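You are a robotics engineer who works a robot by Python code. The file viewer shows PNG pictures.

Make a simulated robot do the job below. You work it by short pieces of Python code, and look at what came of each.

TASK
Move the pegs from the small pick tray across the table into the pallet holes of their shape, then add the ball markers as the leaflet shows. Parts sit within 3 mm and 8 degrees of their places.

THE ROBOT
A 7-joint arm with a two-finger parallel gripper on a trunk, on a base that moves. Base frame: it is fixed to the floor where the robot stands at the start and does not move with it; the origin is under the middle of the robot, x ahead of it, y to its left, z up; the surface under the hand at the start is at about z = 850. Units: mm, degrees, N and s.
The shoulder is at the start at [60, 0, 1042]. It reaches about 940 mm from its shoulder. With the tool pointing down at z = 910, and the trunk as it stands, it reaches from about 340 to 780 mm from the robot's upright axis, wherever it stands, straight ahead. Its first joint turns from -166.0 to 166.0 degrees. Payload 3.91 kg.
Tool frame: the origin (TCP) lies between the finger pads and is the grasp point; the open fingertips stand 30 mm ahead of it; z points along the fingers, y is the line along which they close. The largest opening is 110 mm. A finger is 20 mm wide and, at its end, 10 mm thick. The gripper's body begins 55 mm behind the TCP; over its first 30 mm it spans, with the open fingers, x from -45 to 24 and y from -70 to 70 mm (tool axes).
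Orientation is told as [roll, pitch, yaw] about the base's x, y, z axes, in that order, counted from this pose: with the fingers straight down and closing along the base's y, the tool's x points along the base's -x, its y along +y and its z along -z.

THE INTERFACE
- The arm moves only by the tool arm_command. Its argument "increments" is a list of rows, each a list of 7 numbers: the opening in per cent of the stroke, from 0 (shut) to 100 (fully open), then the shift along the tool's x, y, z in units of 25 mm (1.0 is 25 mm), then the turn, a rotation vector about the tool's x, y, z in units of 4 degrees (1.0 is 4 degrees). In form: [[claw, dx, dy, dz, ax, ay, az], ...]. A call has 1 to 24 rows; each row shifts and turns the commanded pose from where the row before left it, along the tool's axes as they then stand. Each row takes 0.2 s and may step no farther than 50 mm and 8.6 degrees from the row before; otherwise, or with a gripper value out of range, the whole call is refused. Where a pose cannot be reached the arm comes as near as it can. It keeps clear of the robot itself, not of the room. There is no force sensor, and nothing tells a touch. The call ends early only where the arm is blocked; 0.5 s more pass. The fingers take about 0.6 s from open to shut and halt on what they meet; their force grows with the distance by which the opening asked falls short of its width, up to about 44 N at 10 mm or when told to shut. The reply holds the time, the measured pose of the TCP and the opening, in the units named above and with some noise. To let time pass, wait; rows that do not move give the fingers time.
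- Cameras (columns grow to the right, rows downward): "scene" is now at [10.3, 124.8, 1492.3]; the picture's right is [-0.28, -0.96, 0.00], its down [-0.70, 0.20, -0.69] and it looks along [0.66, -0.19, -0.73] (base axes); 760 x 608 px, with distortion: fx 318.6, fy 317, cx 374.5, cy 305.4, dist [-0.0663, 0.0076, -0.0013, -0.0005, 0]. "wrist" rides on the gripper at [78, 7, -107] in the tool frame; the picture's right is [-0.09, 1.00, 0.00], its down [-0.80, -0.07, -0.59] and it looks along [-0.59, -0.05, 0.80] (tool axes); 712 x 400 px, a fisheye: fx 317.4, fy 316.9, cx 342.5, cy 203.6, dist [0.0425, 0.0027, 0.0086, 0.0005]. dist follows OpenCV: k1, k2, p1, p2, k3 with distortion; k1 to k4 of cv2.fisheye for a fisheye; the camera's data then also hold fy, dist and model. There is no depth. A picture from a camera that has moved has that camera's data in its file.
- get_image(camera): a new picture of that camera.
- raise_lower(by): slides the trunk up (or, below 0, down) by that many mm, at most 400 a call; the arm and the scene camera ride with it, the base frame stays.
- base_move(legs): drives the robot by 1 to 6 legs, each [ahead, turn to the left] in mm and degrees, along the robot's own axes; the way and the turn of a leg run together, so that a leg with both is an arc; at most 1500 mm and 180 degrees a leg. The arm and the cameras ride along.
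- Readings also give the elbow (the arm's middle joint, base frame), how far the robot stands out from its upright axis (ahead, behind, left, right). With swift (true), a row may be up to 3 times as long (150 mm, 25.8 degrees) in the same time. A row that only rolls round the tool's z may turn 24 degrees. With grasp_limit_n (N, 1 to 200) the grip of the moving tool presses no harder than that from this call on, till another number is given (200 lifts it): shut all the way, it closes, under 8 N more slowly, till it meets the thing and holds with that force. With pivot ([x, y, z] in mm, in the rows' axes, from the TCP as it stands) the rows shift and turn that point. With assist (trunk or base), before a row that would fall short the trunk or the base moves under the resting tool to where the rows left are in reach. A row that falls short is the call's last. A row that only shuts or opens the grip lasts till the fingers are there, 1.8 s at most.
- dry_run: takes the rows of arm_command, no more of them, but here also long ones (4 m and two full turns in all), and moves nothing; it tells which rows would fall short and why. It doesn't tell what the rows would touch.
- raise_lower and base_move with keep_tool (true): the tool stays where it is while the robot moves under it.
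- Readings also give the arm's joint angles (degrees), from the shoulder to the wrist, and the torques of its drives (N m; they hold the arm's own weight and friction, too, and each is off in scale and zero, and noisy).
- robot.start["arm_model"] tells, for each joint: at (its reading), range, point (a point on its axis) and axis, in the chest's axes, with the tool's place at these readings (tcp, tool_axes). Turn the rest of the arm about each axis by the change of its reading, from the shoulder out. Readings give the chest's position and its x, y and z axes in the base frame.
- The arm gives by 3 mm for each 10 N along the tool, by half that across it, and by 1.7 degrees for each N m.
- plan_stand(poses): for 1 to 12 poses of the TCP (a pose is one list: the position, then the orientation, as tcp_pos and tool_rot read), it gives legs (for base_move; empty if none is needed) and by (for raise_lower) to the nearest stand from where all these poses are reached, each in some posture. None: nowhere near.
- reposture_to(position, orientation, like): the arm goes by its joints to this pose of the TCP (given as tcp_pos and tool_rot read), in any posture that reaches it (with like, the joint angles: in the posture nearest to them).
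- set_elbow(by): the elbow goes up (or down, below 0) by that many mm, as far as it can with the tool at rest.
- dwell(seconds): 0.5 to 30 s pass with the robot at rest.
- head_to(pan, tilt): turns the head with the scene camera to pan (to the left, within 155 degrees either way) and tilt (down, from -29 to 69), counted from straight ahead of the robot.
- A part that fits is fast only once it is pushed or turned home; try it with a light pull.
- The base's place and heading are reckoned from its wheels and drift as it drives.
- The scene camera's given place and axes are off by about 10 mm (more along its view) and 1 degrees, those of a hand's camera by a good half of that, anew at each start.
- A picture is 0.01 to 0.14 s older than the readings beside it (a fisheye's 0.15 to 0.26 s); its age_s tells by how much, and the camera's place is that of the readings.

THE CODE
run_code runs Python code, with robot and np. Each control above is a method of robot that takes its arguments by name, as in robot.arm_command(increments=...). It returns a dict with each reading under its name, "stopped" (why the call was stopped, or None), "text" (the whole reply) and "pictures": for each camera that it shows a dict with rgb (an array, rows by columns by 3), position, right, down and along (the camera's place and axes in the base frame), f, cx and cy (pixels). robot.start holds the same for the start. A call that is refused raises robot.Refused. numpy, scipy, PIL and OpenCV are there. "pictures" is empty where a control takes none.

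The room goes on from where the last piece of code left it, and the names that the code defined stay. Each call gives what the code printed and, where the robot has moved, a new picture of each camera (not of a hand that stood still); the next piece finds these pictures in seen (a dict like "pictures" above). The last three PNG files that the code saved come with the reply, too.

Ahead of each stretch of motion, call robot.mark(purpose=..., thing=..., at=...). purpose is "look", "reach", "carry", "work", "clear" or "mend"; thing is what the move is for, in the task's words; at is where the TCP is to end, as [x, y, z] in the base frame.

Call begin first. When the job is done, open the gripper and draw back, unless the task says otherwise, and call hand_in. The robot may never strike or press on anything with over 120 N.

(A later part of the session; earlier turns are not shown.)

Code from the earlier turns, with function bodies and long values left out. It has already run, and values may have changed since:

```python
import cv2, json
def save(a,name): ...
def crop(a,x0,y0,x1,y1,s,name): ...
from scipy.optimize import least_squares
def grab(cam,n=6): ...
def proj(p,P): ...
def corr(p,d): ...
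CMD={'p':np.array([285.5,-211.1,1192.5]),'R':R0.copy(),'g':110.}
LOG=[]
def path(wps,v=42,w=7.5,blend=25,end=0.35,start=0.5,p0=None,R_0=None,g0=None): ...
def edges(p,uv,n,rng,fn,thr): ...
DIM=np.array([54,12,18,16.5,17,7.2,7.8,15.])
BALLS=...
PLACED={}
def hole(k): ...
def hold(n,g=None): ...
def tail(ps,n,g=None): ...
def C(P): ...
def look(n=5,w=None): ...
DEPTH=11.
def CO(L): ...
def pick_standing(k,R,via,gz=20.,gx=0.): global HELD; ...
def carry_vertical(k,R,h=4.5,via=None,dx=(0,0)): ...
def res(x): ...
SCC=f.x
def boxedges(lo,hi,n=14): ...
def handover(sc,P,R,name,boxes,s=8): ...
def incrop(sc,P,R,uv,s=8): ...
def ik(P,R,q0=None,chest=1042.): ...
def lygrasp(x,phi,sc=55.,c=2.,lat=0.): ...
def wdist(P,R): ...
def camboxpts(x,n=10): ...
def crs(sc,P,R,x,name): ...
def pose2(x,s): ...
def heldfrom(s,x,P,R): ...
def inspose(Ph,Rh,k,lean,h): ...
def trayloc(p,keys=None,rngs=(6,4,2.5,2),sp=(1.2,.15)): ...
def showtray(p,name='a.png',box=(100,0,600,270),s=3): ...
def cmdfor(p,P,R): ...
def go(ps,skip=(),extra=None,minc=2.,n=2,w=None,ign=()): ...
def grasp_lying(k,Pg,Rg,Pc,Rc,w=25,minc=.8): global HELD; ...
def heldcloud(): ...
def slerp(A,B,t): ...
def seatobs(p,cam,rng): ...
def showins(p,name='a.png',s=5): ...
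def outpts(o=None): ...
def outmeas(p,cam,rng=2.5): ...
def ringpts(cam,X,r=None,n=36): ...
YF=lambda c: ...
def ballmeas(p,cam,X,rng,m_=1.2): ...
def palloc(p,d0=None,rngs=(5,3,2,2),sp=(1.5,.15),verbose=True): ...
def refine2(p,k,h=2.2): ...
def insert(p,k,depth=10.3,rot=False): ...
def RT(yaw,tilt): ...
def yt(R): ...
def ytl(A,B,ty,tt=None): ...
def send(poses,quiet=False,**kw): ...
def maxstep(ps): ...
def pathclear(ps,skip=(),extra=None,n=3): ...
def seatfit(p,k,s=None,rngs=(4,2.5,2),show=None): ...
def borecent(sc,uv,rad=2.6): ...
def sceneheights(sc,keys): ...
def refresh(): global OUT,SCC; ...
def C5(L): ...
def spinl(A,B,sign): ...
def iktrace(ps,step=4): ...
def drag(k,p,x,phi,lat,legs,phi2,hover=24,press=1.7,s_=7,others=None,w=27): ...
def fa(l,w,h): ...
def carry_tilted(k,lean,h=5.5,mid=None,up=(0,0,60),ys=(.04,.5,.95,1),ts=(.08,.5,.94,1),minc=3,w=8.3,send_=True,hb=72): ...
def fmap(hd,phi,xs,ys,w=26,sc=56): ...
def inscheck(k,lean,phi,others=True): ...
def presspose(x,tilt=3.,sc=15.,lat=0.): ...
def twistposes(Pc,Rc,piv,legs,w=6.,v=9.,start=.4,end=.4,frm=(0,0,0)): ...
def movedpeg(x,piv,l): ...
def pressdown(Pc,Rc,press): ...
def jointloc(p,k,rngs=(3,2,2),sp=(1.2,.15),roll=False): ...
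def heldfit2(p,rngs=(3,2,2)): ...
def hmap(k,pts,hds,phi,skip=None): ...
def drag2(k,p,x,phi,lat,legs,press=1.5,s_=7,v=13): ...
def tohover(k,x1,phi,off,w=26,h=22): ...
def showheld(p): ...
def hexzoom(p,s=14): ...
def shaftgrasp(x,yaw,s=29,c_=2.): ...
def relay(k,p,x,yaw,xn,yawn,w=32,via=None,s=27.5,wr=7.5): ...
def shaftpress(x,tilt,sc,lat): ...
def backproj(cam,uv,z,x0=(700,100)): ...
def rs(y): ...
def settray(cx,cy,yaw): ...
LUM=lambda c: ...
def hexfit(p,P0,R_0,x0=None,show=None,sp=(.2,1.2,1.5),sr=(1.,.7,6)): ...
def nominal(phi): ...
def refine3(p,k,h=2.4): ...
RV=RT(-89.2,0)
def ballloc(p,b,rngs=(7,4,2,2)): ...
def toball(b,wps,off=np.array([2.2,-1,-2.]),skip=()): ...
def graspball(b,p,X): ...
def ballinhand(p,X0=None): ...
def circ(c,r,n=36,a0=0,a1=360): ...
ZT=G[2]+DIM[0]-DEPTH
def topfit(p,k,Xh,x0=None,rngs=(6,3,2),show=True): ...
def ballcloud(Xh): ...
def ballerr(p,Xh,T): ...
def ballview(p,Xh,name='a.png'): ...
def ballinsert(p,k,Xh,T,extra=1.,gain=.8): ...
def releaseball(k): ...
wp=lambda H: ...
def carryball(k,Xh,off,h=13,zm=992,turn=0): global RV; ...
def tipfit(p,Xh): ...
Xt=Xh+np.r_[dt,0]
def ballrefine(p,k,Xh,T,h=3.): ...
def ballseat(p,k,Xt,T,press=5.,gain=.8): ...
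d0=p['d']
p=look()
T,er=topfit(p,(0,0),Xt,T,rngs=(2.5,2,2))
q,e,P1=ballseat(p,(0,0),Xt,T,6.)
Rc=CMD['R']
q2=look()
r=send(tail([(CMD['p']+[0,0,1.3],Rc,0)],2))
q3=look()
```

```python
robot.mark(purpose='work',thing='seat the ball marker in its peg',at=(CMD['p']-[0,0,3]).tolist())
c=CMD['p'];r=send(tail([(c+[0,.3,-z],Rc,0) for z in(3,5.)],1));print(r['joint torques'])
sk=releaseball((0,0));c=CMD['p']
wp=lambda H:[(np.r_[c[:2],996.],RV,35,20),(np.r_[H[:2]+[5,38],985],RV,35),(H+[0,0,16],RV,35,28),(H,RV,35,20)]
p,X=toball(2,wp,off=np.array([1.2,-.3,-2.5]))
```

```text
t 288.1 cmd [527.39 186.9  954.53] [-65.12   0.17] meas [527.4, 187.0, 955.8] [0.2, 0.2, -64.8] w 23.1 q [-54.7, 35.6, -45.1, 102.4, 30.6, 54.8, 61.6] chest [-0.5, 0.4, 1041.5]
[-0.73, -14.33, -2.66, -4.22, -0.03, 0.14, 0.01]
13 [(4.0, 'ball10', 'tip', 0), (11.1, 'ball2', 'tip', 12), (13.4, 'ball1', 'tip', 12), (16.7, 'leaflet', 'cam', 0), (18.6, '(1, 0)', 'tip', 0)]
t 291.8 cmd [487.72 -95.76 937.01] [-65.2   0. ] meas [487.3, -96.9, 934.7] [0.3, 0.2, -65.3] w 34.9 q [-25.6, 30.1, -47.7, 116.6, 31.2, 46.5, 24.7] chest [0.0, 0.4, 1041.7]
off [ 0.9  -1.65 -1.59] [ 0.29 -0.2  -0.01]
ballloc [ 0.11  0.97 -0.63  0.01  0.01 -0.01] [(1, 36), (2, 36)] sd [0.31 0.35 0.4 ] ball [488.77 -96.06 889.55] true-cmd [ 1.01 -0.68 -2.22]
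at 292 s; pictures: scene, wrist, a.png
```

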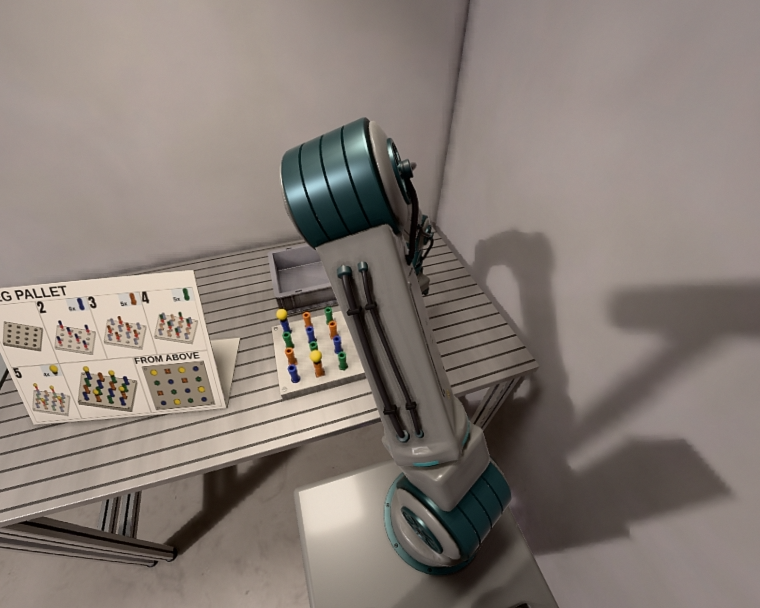

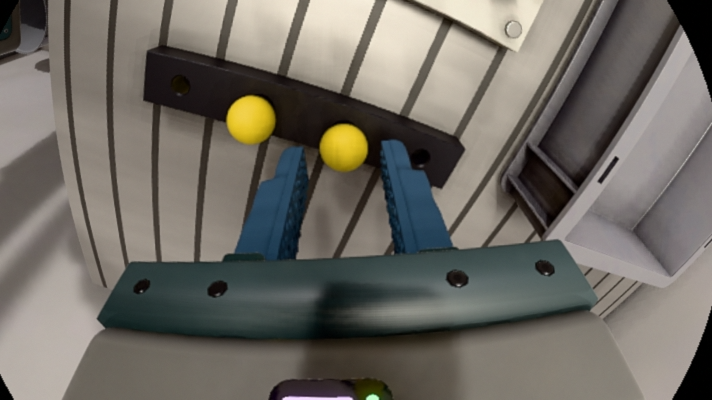

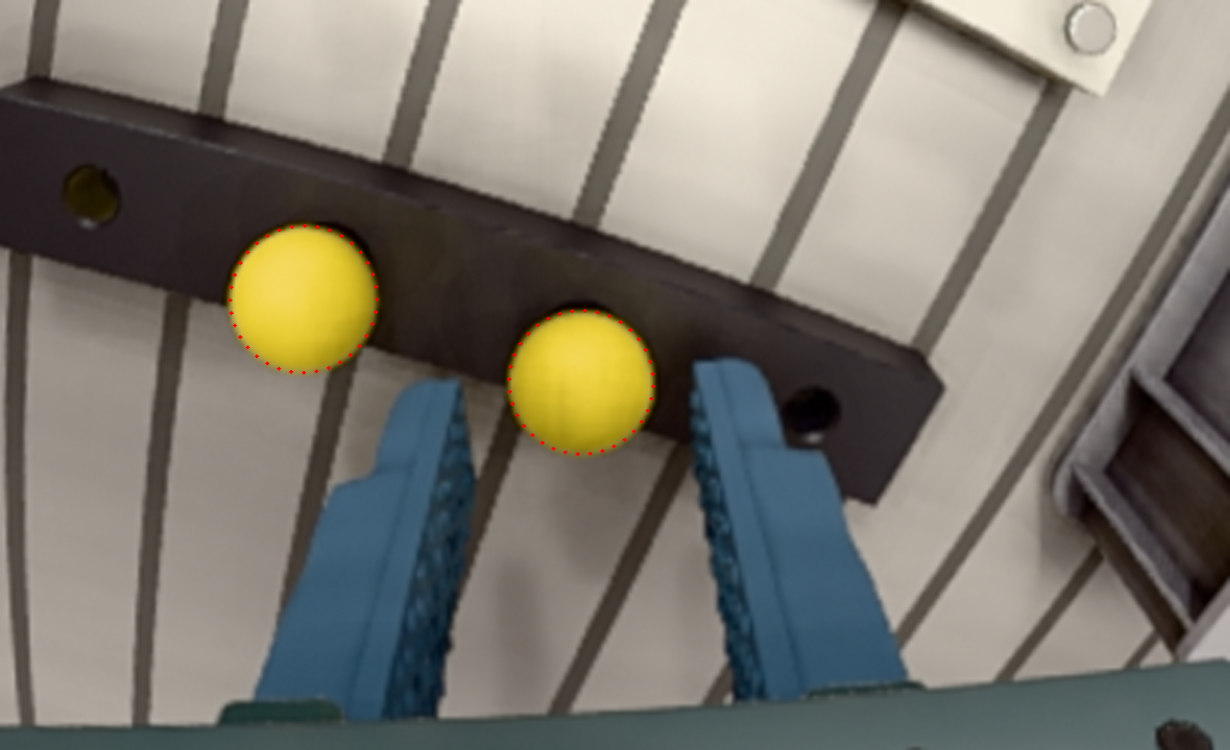

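```python
_tf=topfit
def topfit(p,k,Xh,x0=None,rngs=(2.5,2,2),show=True): return _tf(p,k,Xh,x0,rngs,show)
pg=graspball(2,p,X);Xh=ballinhand(pg)
p,Xh,T,er=carryball((0,2),Xh,np.array([1.2,.3,-2.]),h=10);Xt=Xh+np.r_[tipfit(p,Xh),0];T,er=topfit(p,(0,2),Xt,T)
```

```text
t 293.9 cmd [487.76 -95.38 909.77] [-65.18  -0.19] meas [487.2, -94.6, 907.6] [0.1, -0.2, -65.4] w 23.2 q [-23.6, 32.8, -45.0, 117.6, 33.9, 42.9, 22.8] chest [0.1, 0.4, 1041.7]
off [ 0.83 -2.18 -2.11] [-0.02 -0.29 -0.07]
ball in hand [-0.63 -0.08 17.66] bias 0.04 28 res 0.11
11 [(9.0, '(0, 2)', 'held', 10), (11.9, 'ball1', 'tip', 0), (24.2, '(0, 3)', 'held', 8), (29.1, '(1, 3)', 'held', 7), (32.1, '(1, 2)', 'held', 10)]
t 296.9 cmd [529.    77.28 979.01] [-65.18  -0.19] meas [530.1, 76.4, 978.4] [0.1, -0.2, -65.4] w 22.9 q [-46.5, 30.4, -48.3, 107.0, 27.2, 54.9, 51.3] chest [0.0, 0.4, 1041.5]
off [ 0.09 -1.27  0.03] [-0.02 -0.24 -0.15]
ball in hand [-1.05 -0.25 18.18] bias -0.36 28 res 0.28
top - hole [ 0.46 -0.1 ] radii [5.35 8.31] n [15, 4, 9] res 0.22 | tip - top [-0.97 -1.12 10.57] stem tilt [-0.32 -0.08]
elbow [226.2, 138.0, 1357.4]
tip offset [-0.43 -0.02] 13
top - hole [ 0.46 -0.1 ] radii [5.35 8.31] n [15, 4, 9] res 0.22 | tip - top [-0.81 -1.51 10.57] stem tilt [-0.32 -0.08]
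at 297 s; pictures: scene, wrist, b.png
```

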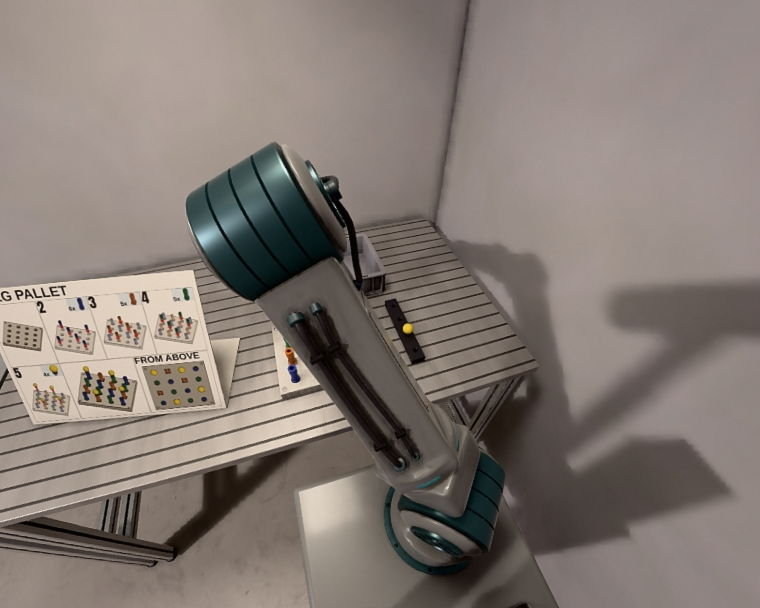

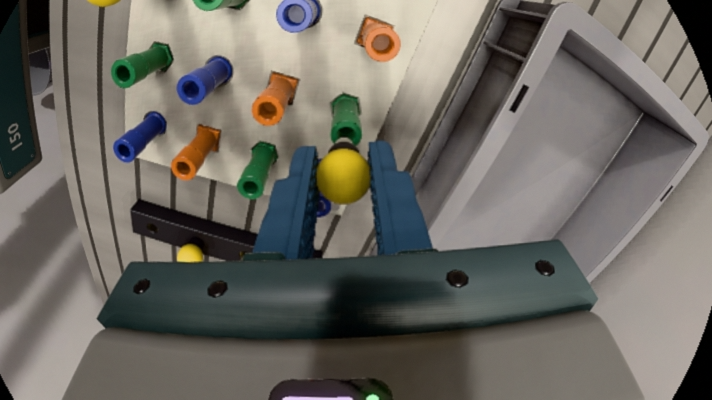

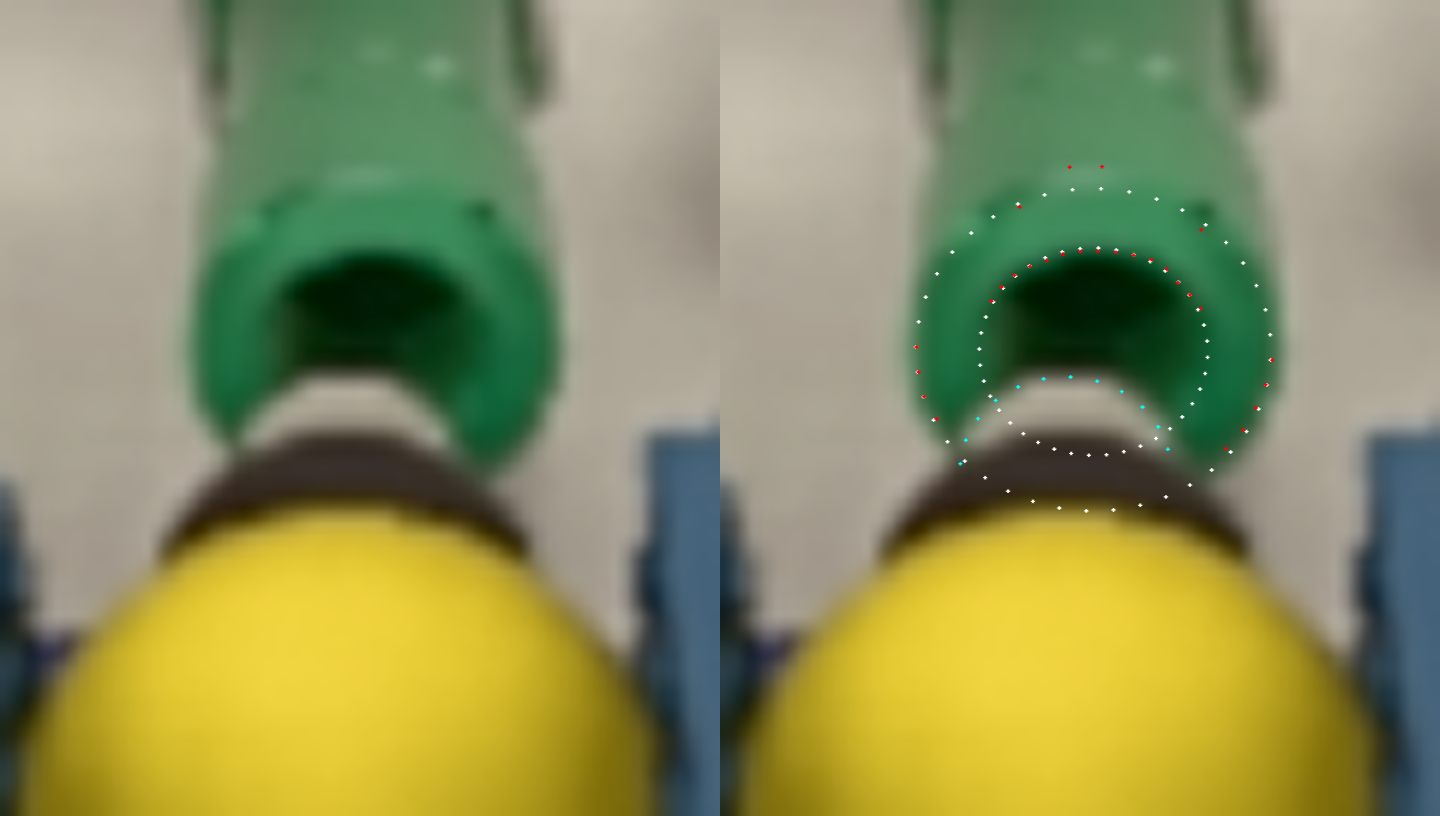

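```python
p,T,er=ballrefine(p,(0,2),Xt,T,2.6);assert np.linalg.norm(er[:2])<1.3 and er[2]>.6
q,e,P1=ballseat(p,(0,2),Xt,T,2.5)
```

```text
t 297.9 cmd [529.8   78.79 971.04] [-65.18  -0.19] meas [530.1, 79.0, 970.5] [0.1, -0.2, -65.3] w 22.9 q [-47.0, 31.7, -48.9, 107.3, 28.8, 54.3, 50.1] chest [0.0, 0.4, 1041.4]
off [-0.19 -0.86  0.05] [-0.12 -0.3  -0.15]
top - hole [0.44 0.27] radii [5.34 8.6 ] n [10, 1, 3] res 0.18 | tip - top [0.14 0.24 2.47] stem tilt [-0.4  -0.14]
t 299.3 cmd [529.69  78.6  953.87] [-65.18  -0.19] meas [528.6, 79.0, 956.3] [0.1, -0.3, -65.4] w 22.9 q [-46.0, 32.9, -47.7, 107.9, 30.0, 52.5, 49.3] chest [-0.4, 0.3, 1041.5]
off [-0.21 -2.15  2.47] [-0.17 -0.27 -0.13]
tip - top [  0.36  -0.23 -12.07] torques [-0.29, -13.42, -2.67, -5.25, 0.18, -0.08, -0.03]
ball in hand [-1.06 -0.2  18.17] bias -0.33 28 res 0.18
at 299 s; pictures: scene, wrist, b.png, a.png
```

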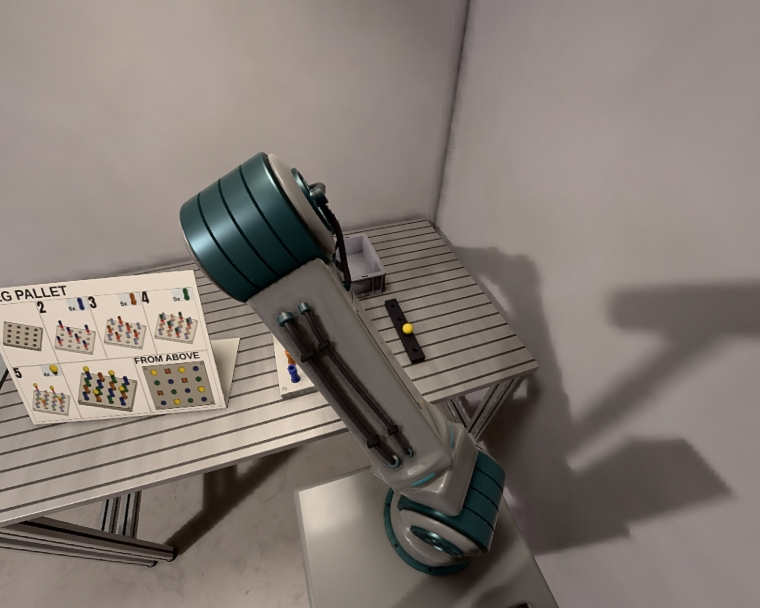

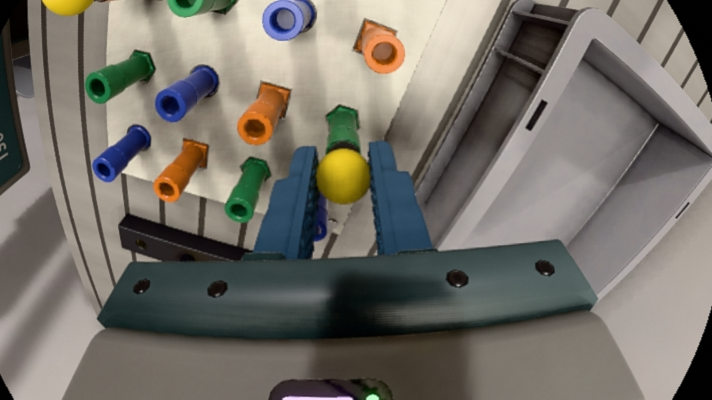

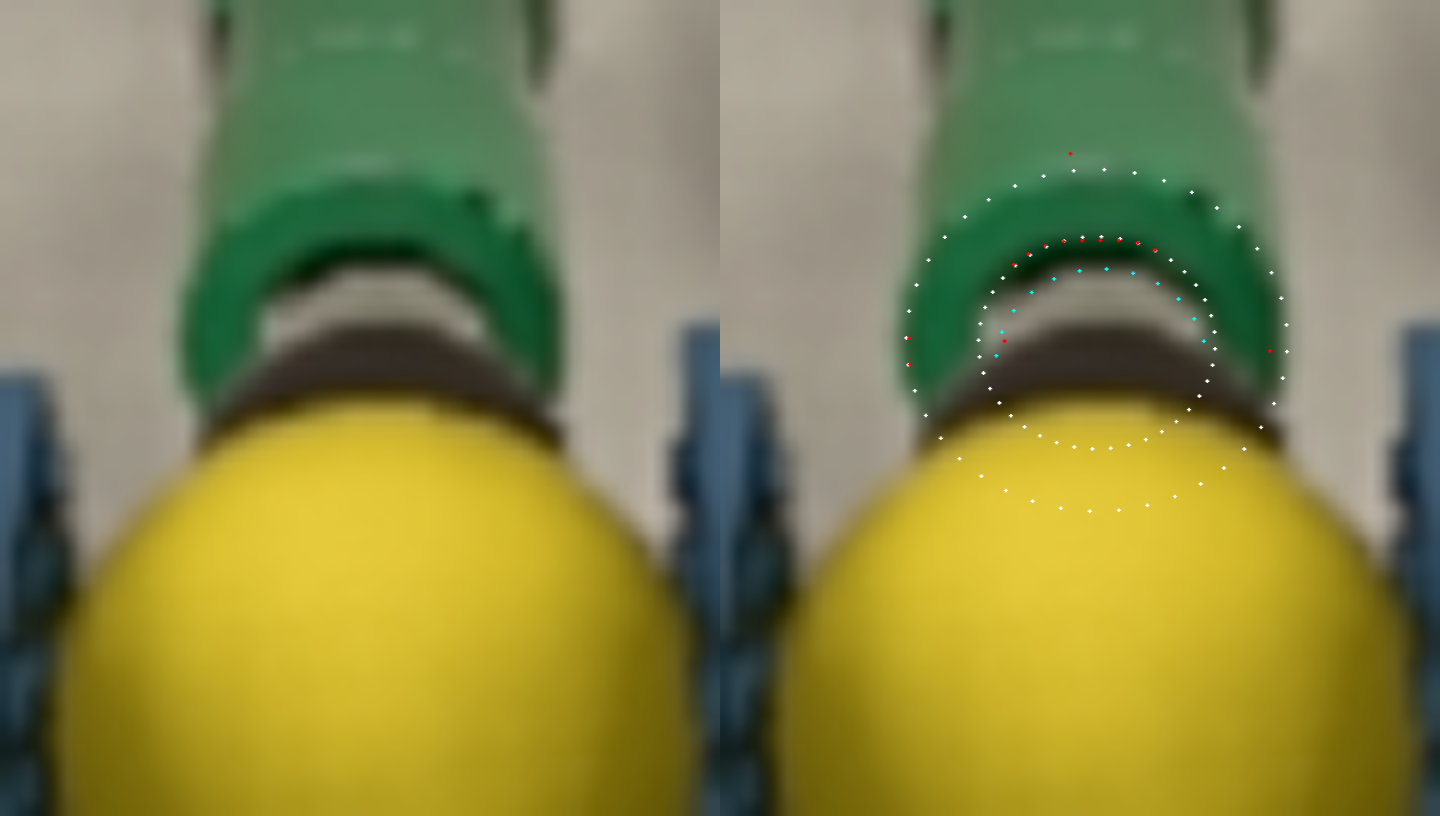

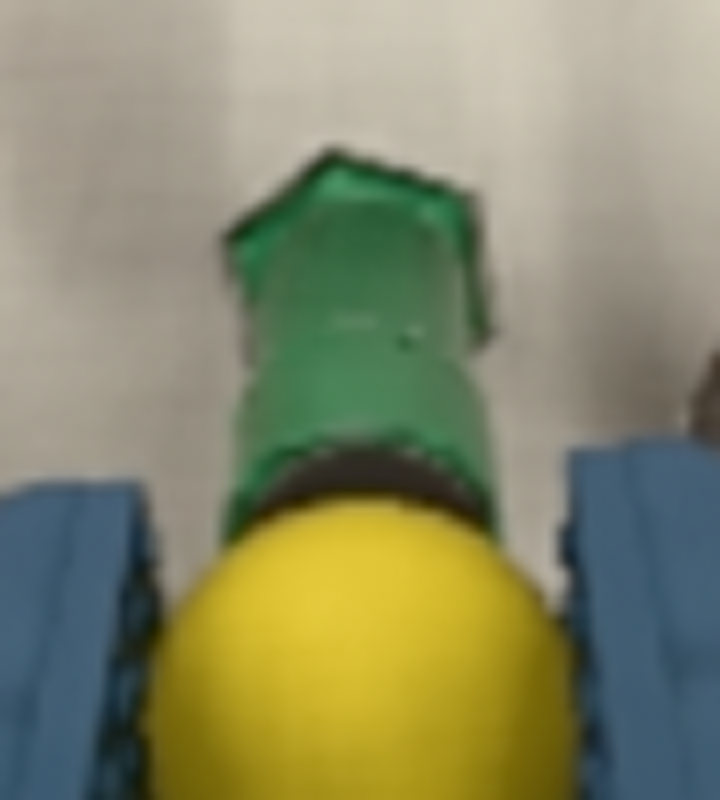

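```python
assert e[2]<-11.3
sk=releaseball((0,2));c=CMD['p']
wp=lambda H:[(np.r_[c[:2],996.],RV,35,20),(np.r_[H[:2]+[18,34],985],RV,35),(H+[0,0,16],RV,35,28),(H,RV,35,20)]
p,X=toball(1,wp,off=np.array([1.4,-.5,-2.3]))
```

```text
10 [(4.5, 'ball12', 'tip', 0), (10.9, 'ball1', 'tip', 9), (19.1, '(1, 2)', 'tip', 0), (19.4, '(0, 2)', 'tip', 0), (33.5, '(0, 1)', 'tip', 0)]
t 302.5 cmd [437.74 -96.15 936.97] [-65.2   0. ] meas [438.6, -95.8, 934.6] [0.3, 0.1, -65.4] w 35.0 q [-28.4, 24.4, -50.3, 125.6, 28.8, 41.7, 23.9] chest [0.0, 0.4, 1042.1]
off [ 0.29 -1.28 -2.62] [-0.02 -0.26 -0.1 ]
ballloc [ 0.89  0.47 -0.58  0.   -0.01 -0.  ] [(1, 36)] sd [0.41 0.46 0.55] ball [439.05 -96.69 889.68] true-cmd [ 1.18 -0.81 -3.2 ]
at 302 s; pictures: scene, wrist, a.png
```

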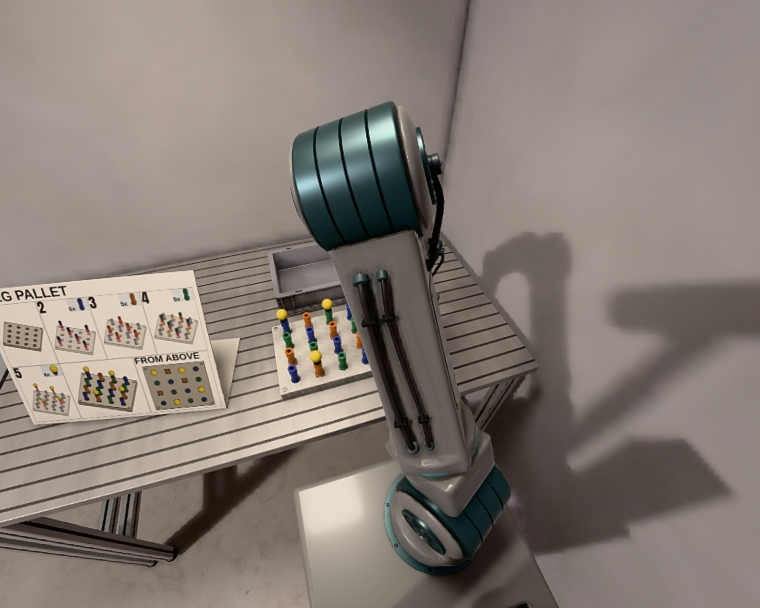

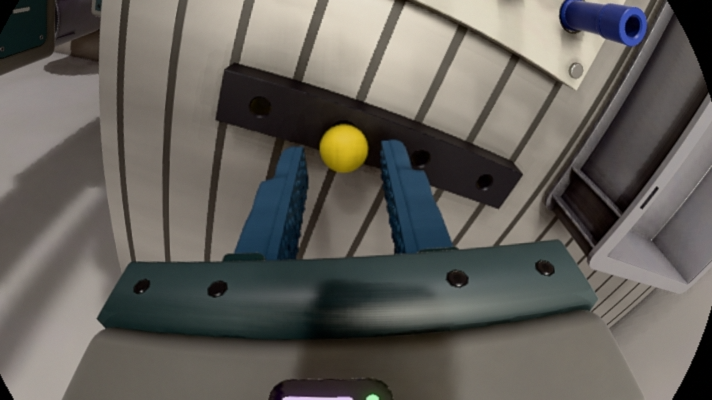

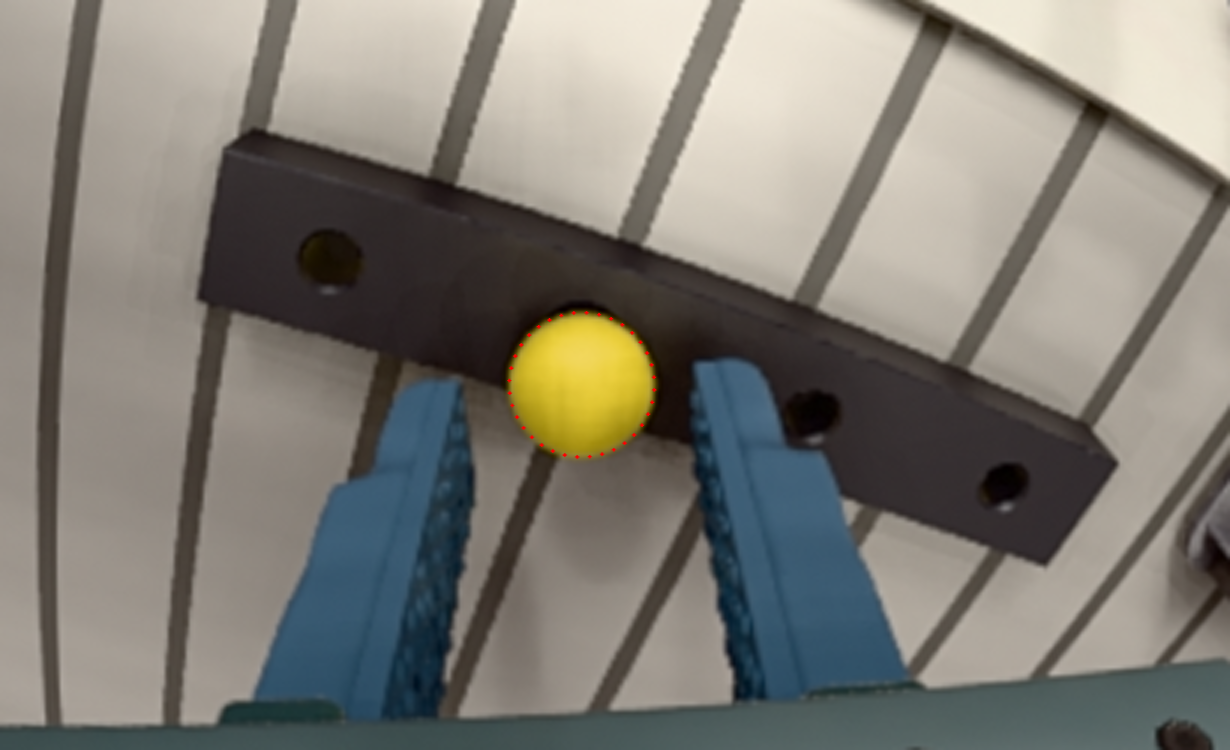

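```python
pg=graspball(1,p,X);Xh=ballinhand(pg)
p,Xh,T,er=carryball((2,3),Xh,np.array([1.,-.7,-2.]),h=10);Xt=Xh+np.r_[tipfit(p,Xh),0];T,er=topfit(p,(2,3),Xt,T)
```

```text
t 304.2 cmd [437.88 -95.88 910.88] [-65.1    0.13] meas [438.0, -95.4, 907.4] [0.0, 0.3, -65.1] w 23.4 q [-25.2, 27.3, -46.6, 126.6, 32.5, 38.6, 20.5] chest [0.0, 0.4, 1042.1]
off [-0.1  -0.56 -1.9 ] [-0.   -0.27  0.07]
ball in hand [-0.75 -0.04 18.03] bias -0.13 28 res 0.1
9 [(9.0, '(2, 3)', 'held', 8), (32.3, '(3, 3)', 'held', 8), (34.7, '(1, 3)', 'held', 8), (40.6, '(2, 2)', 'held', 8), (61.4, 'pallet', 'tip', 0)]
t 306.5 cmd [438.11  23.2  979.38] [-65.1    0.13] meas [437.1, 21.5, 976.9] [0.0, 0.3, -65.1] w 23.0 q [-51.7, 17.2, -55.0, 125.4, 19.7, 46.4, 49.1] chest [0.1, 0.4, 1041.7]
off [-0.57 -2.38 -2.65] [-0.01 -0.34  0.02]
ball in hand [-1.05 -0.07 18.26] bias -0.55 28 res 0.23
top - hole [-0.6   0.04] radii [5.34 8.87] n [22, 4, 10] res 0.33 | tip - top [-0.54 -0.74  9.7 ] stem tilt [-0.04 -0.11]
elbow [165.9, 87.6, 1398.7]
tip offset [-0.74 -0.12] 13
top - hole [-0.65 -0.  ] radii [5.34 8.8 ] n [24, 3, 10] res 0.42 | tip - top [-0.29 -1.41  9.7 ] stem tilt [-0.04 -0.11]
at 307 s; pictures: scene, wrist, b.png
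```

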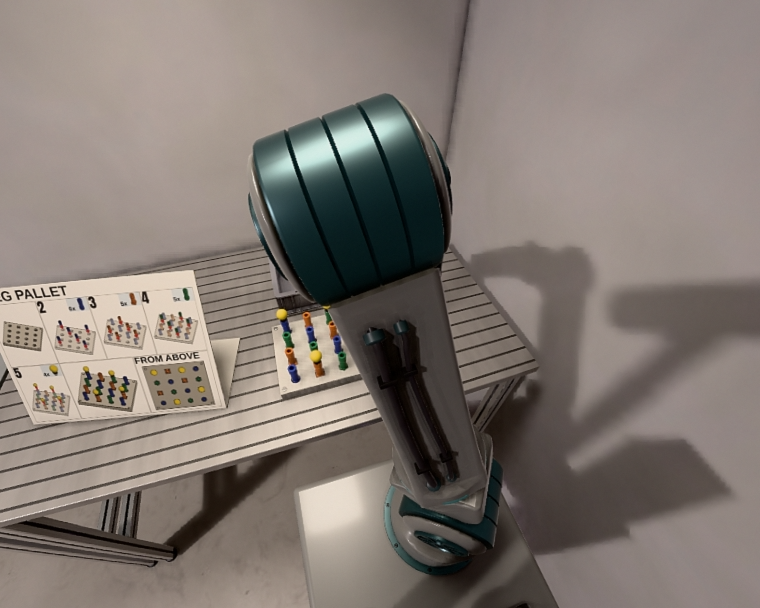

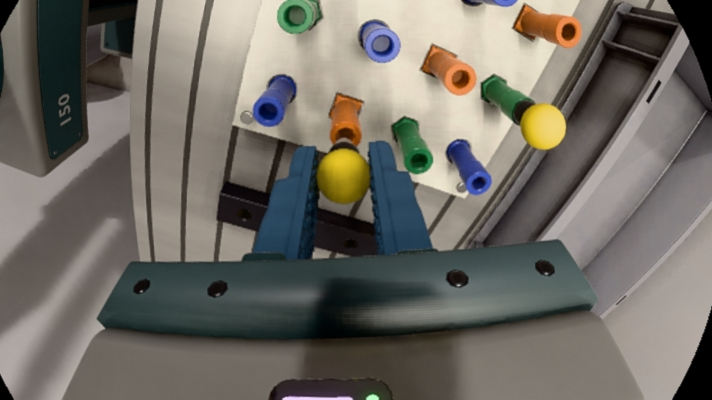

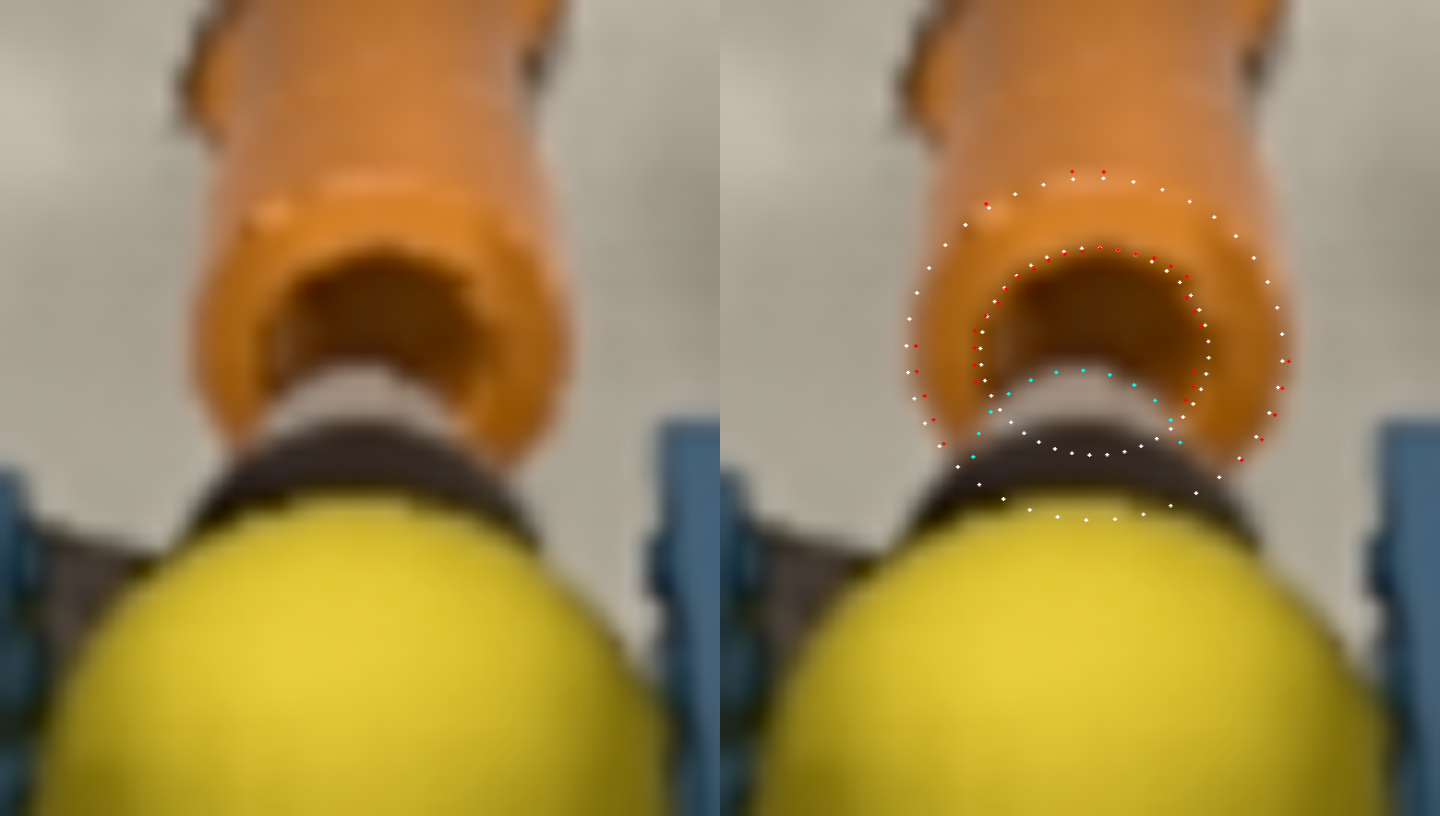

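```python
T=T+[.25,.1,0]
p,T,er=ballrefine(p,(2,3),Xt,T,2.6);assert np.linalg.norm(er[:2])<1.3 and er[2]>.6
q,e,P1=ballseat(p,(2,3),Xt,T,2.5)
```

```text
t 307.4 cmd [438.65  24.72 972.28] [-65.1    0.13] meas [438.4, 25.7, 971.1] [0.0, 0.3, -65.0] w 23.0 q [-51.0, 18.2, -54.1, 125.5, 21.0, 45.6, 48.3] chest [0.1, 0.4, 1041.7]
off [-0.6  -1.61 -1.41] [ 0.09 -0.29  0.02]
top - hole [-0.07  0.49] radii [5.34 8.88] n [11, 1, 5] res 0.31 | tip - top [0.69 0.94 2.61] stem tilt [ 0.03 -0.06]
t 308.9 cmd [438.1   23.97 954.98] [-65.1    0.13] meas [437.7, 23.0, 956.9] [0.0, 0.2, -65.0] w 23.0 q [-49.0, 19.9, -52.3, 126.4, 23.2, 43.6, 46.2] chest [-0.5, 0.3, 1041.8]
off [ 0.81 -0.99  1.93] [ 0.2  -0.24  0.15]
tip - top [  0.3   -0.38 -11.58] torques [0.05, -8.85, -1.4, -4.14, 0.06, -0.06, -0.07]
ball in hand [-1.07 -0.03 18.27] bias -0.58 28 res 0.19
at 309 s; pictures: scene, wrist, b.png, a.png
```

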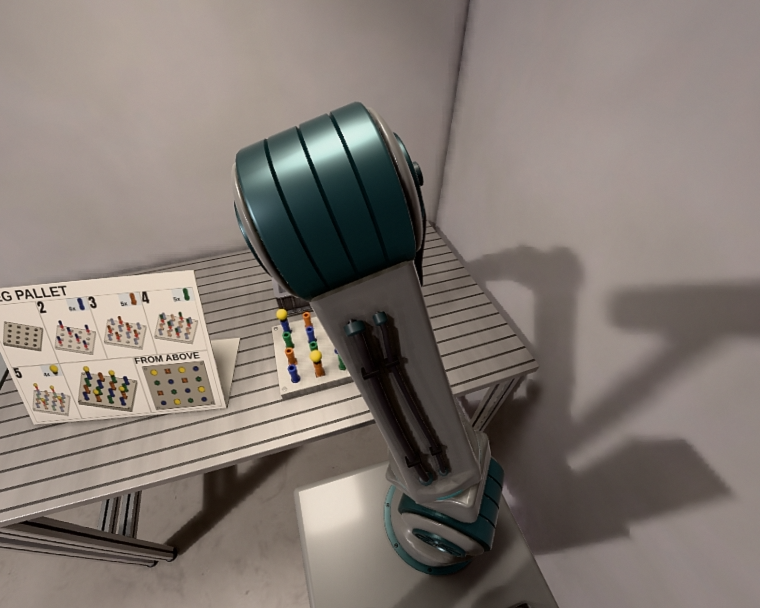

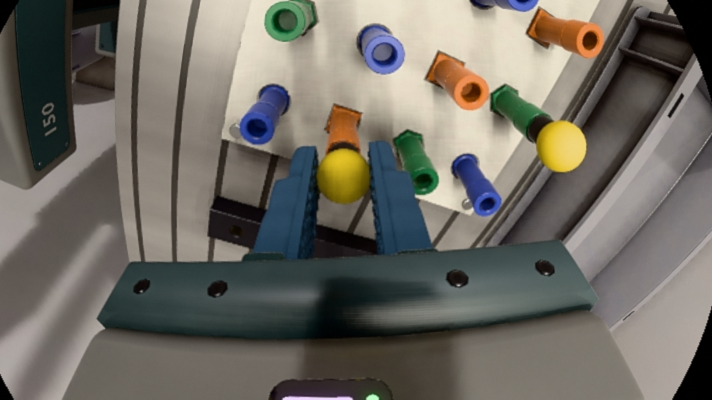

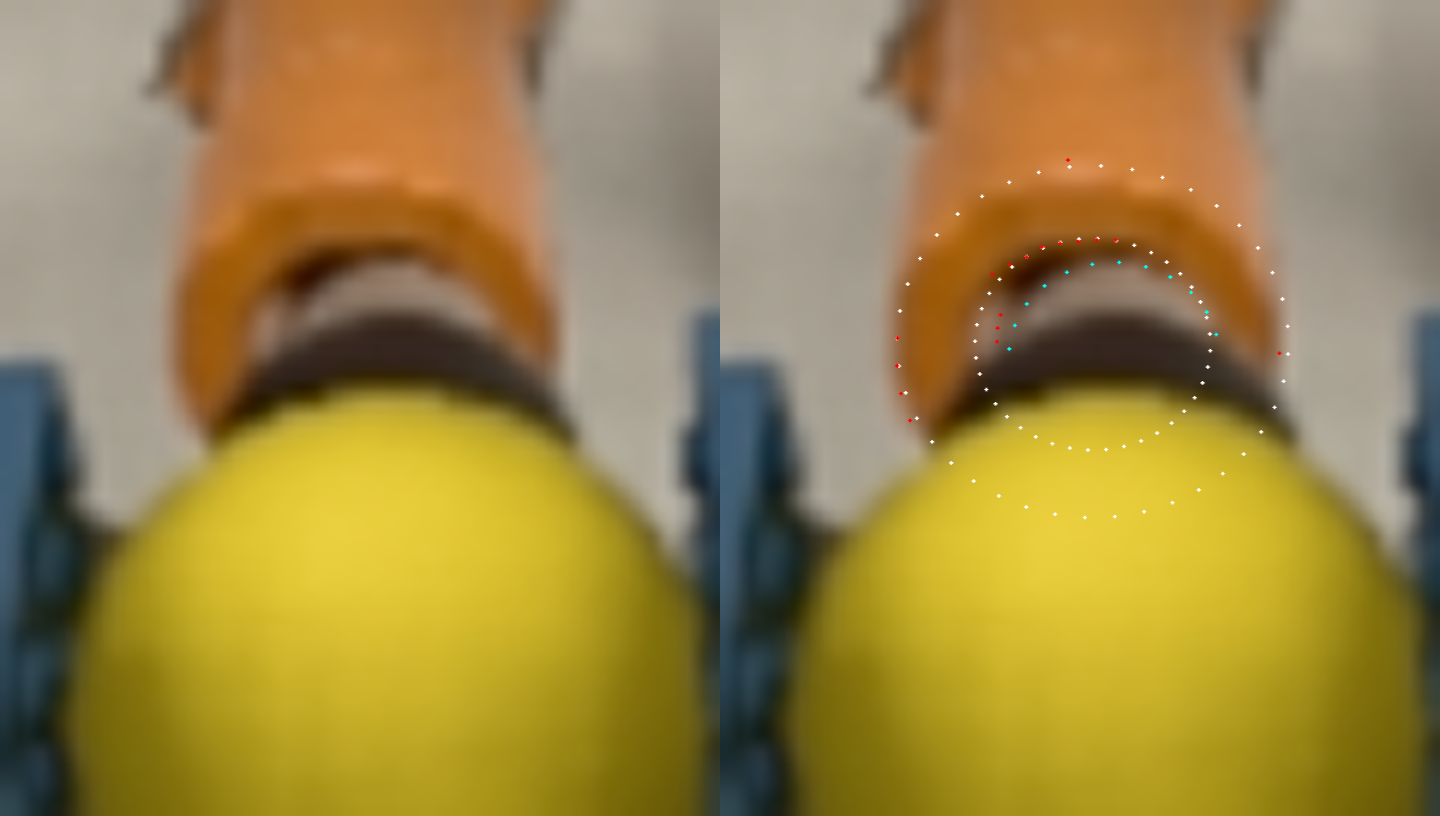

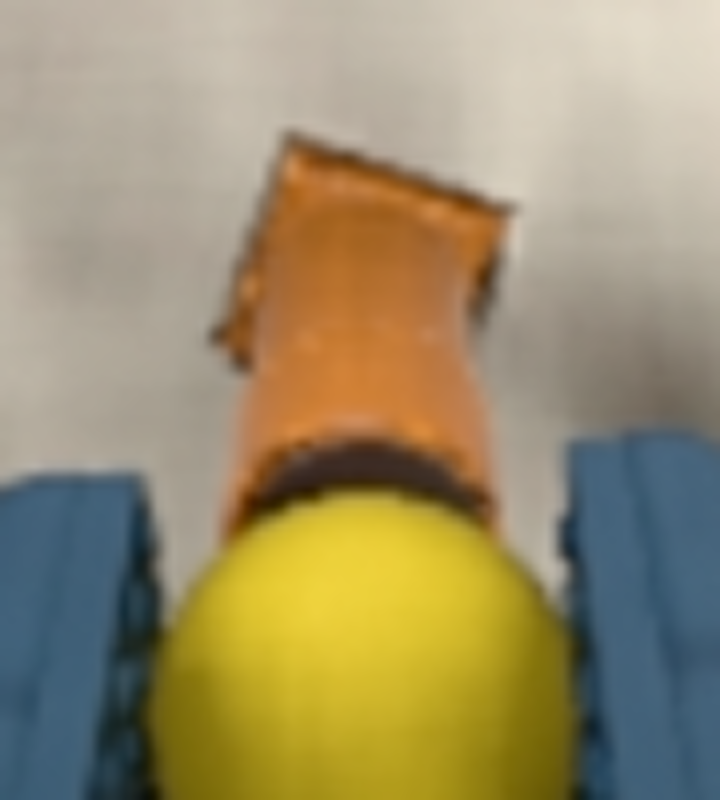

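```python
assert e[2]<-11.
robot.mark(purpose='clear',thing='ball marker',at=[400,-215,1070])
send(hold(1,35),quiet=True);BALLS[21]=np.r_[hole((2,3))[:2],ZT+20.5];c=CMD['p']
ps=path([(np.r_[c[:2],1002.],RV,35,20),(np.array([425,-60,1055.]),RV,70),(np.array([400,-215,1070.]),RV,110)],v=40,blend=22,end=.3)
go(ps);scf=grab('scene',12);crop(scf['rgb'],255,225,440,410,6,'a.png')
BK=[(0,0),(0,2),(2,3),(3,1)];sceneheights(scf,[k for k in sorted(PLACED) if k not in BK])
```

```text
11 [(4.2, 'ball21', 'tip', 0), (19.2, '(3, 3)', 'tip', 0), (19.6, '(2, 3)', 'tip', 0), (20.4, '(1, 3)', 'tip', 0), (163.2, 'rack', 'tip', 7)]
t 312.4 cmd [ 400. -215. 1070.] [-65.2   0. ] meas [399.1, -217.0, 1068.4] [0.3, 0.2, -64.8] w 109.9 q [-25.3, 13.6, -65.9, 113.4, 14.4, 61.7, 18.0] chest [0.1, 0.3, 1041.5]
(0, 1) S dz 0.1 side px 0.11
(0, 3) R dz 0.1 side px 0.02
(1, 0) H dz -0.4 side px -0.22
(1, 1) R dz -0.1 side px -0.15
(1, 2) S dz 0.0 side px -0.14
(1, 3) H dz 0.4 side px -0.19
(2, 0) S dz -0.4 side px 0.04
(2, 1) H dz 0.3 side px -0.18
(2, 2) R dz -0.0 side px 0.07
(3, 0) R dz -0.0 side px 0.01
(3, 2) H dz -0.4 side px 0.02
(3, 3) R dz 1.0 side px 0.39
at 312 s; pictures: scene, wrist, a.png
```

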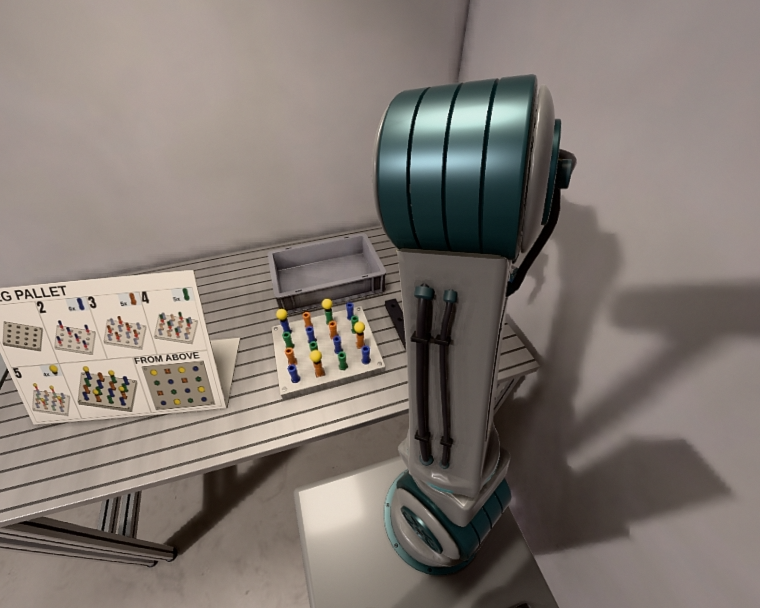

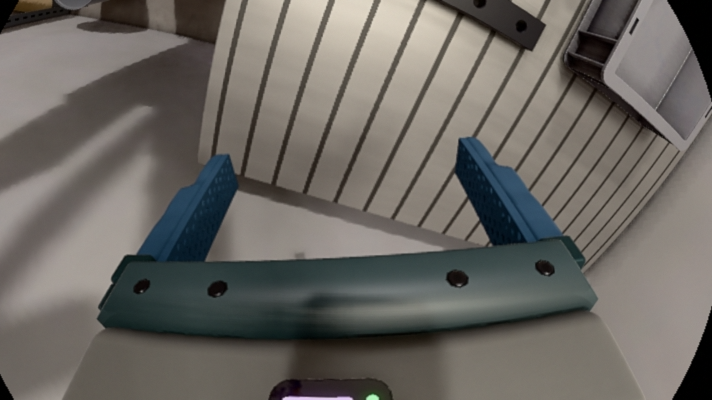

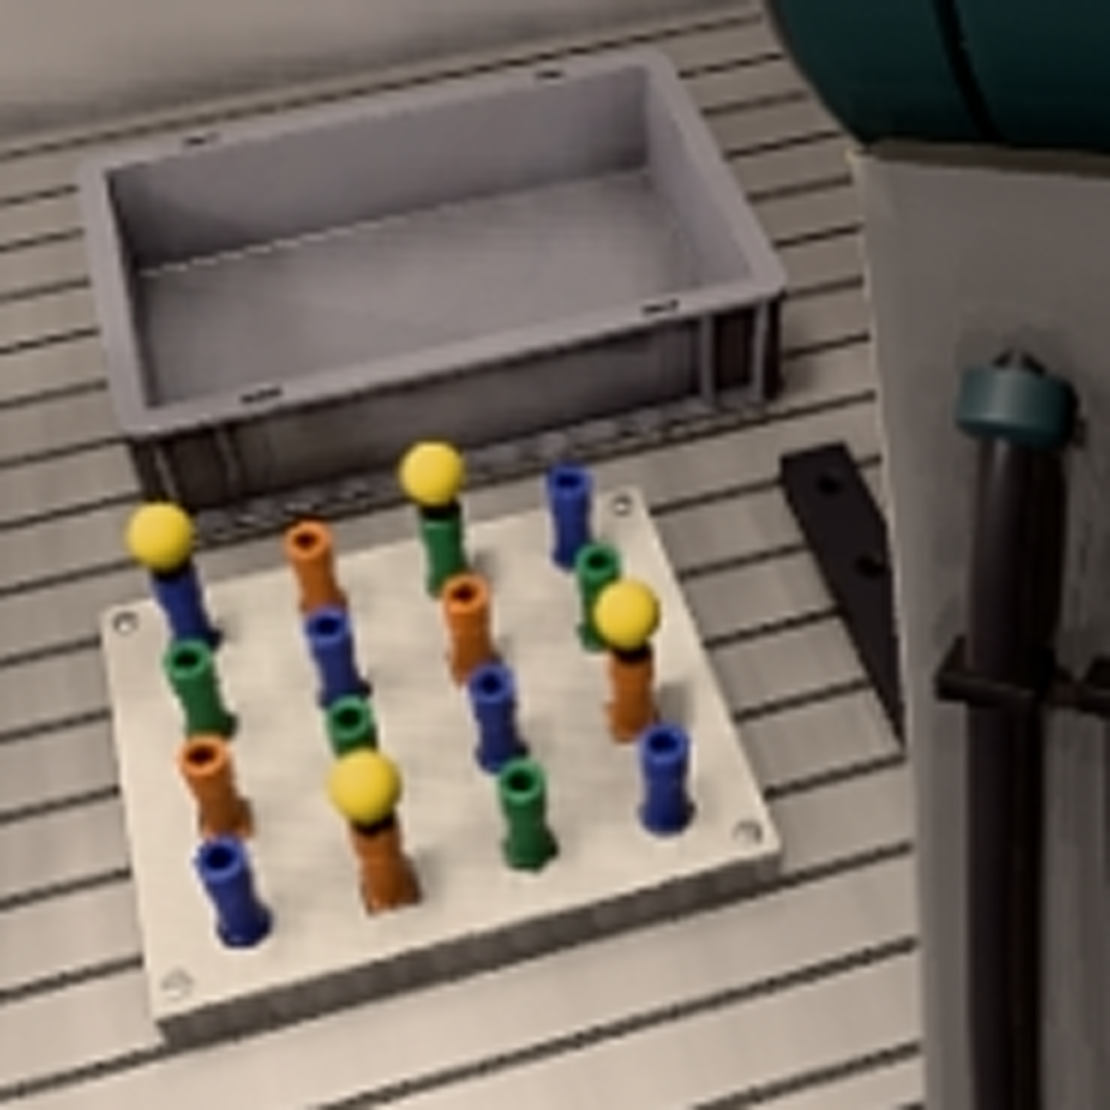

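```python
cam=corr(scf,SCC);ks=[k for k in sorted(PLACED) if k not in BK];Tt=np.array([hole(k)+[0,0,DIM[0]-DEPTH] for k in ks]);u=proj(cam,Tt);o0=np.median(np.array([borecent(scf,x) for x in u])-u,0)
for k in BK:
    X=np.r_[hole(k)[:2],ZT+21.];uv=proj(cam,ringpts(cam,X))+o0;n=uv-uv.mean(0);n/=np.linalg.norm(n,axis=1)[:,None];e_,ok=edges(scf,uv,n,2,YF,7)
    f=least_squares(lambda y:(((uv+y[:2]-e_)*n).sum(1)+y[2])[ok],np.zeros(3),loss='soft_l1',f_scale=.3);J=(proj(cam,X+[0,0,1])-proj(cam,X))[0];mm=np.linalg.norm(X-cam['position'])/318
    print(k,'offset px',f.x[:2].round(2),'as height mm',round(f.x[:2]@J/(J@J),1),'sideways mm',round((f.x[0]*J[1]-f.x[1]*J[0])/np.linalg.norm(J)*mm,1))
s0=robot.start['pictures']['scene']['rgb'];a=s0[200:440,0:450];b=scf['rgb'][200:440,0:450]
save(cv2.resize(np.vstack([a,b]),None,fx=3,fy=3,interpolation=cv2.INTER_CUBIC),'a.png')
c0=corr(robot.start['pictures']['scene'],SCC)
save(np.hstack([cv2.resize(x[225:320,250:395],None,fx=6,fy=6,interpolation=cv2.INTER_CUBIC) for x in(s0,scf['rgb'])]),'b.png')
```

```text
(0, 0) offset px [ 0.18 -0.22] as height mm 0.5 sideways mm -0.6
(0, 2) offset px [-0.15 -0.37] as height mm 1.4 sideways mm 0.2
(2, 3) offset px [-0.39 -0.37] as height mm 1.4 sideways mm 0.8
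(3, 1) offset px [-0.07 -0.33] as height mm 1.2 sideways mm -0.0
at 312 s; pictures: a.png, b.png
```

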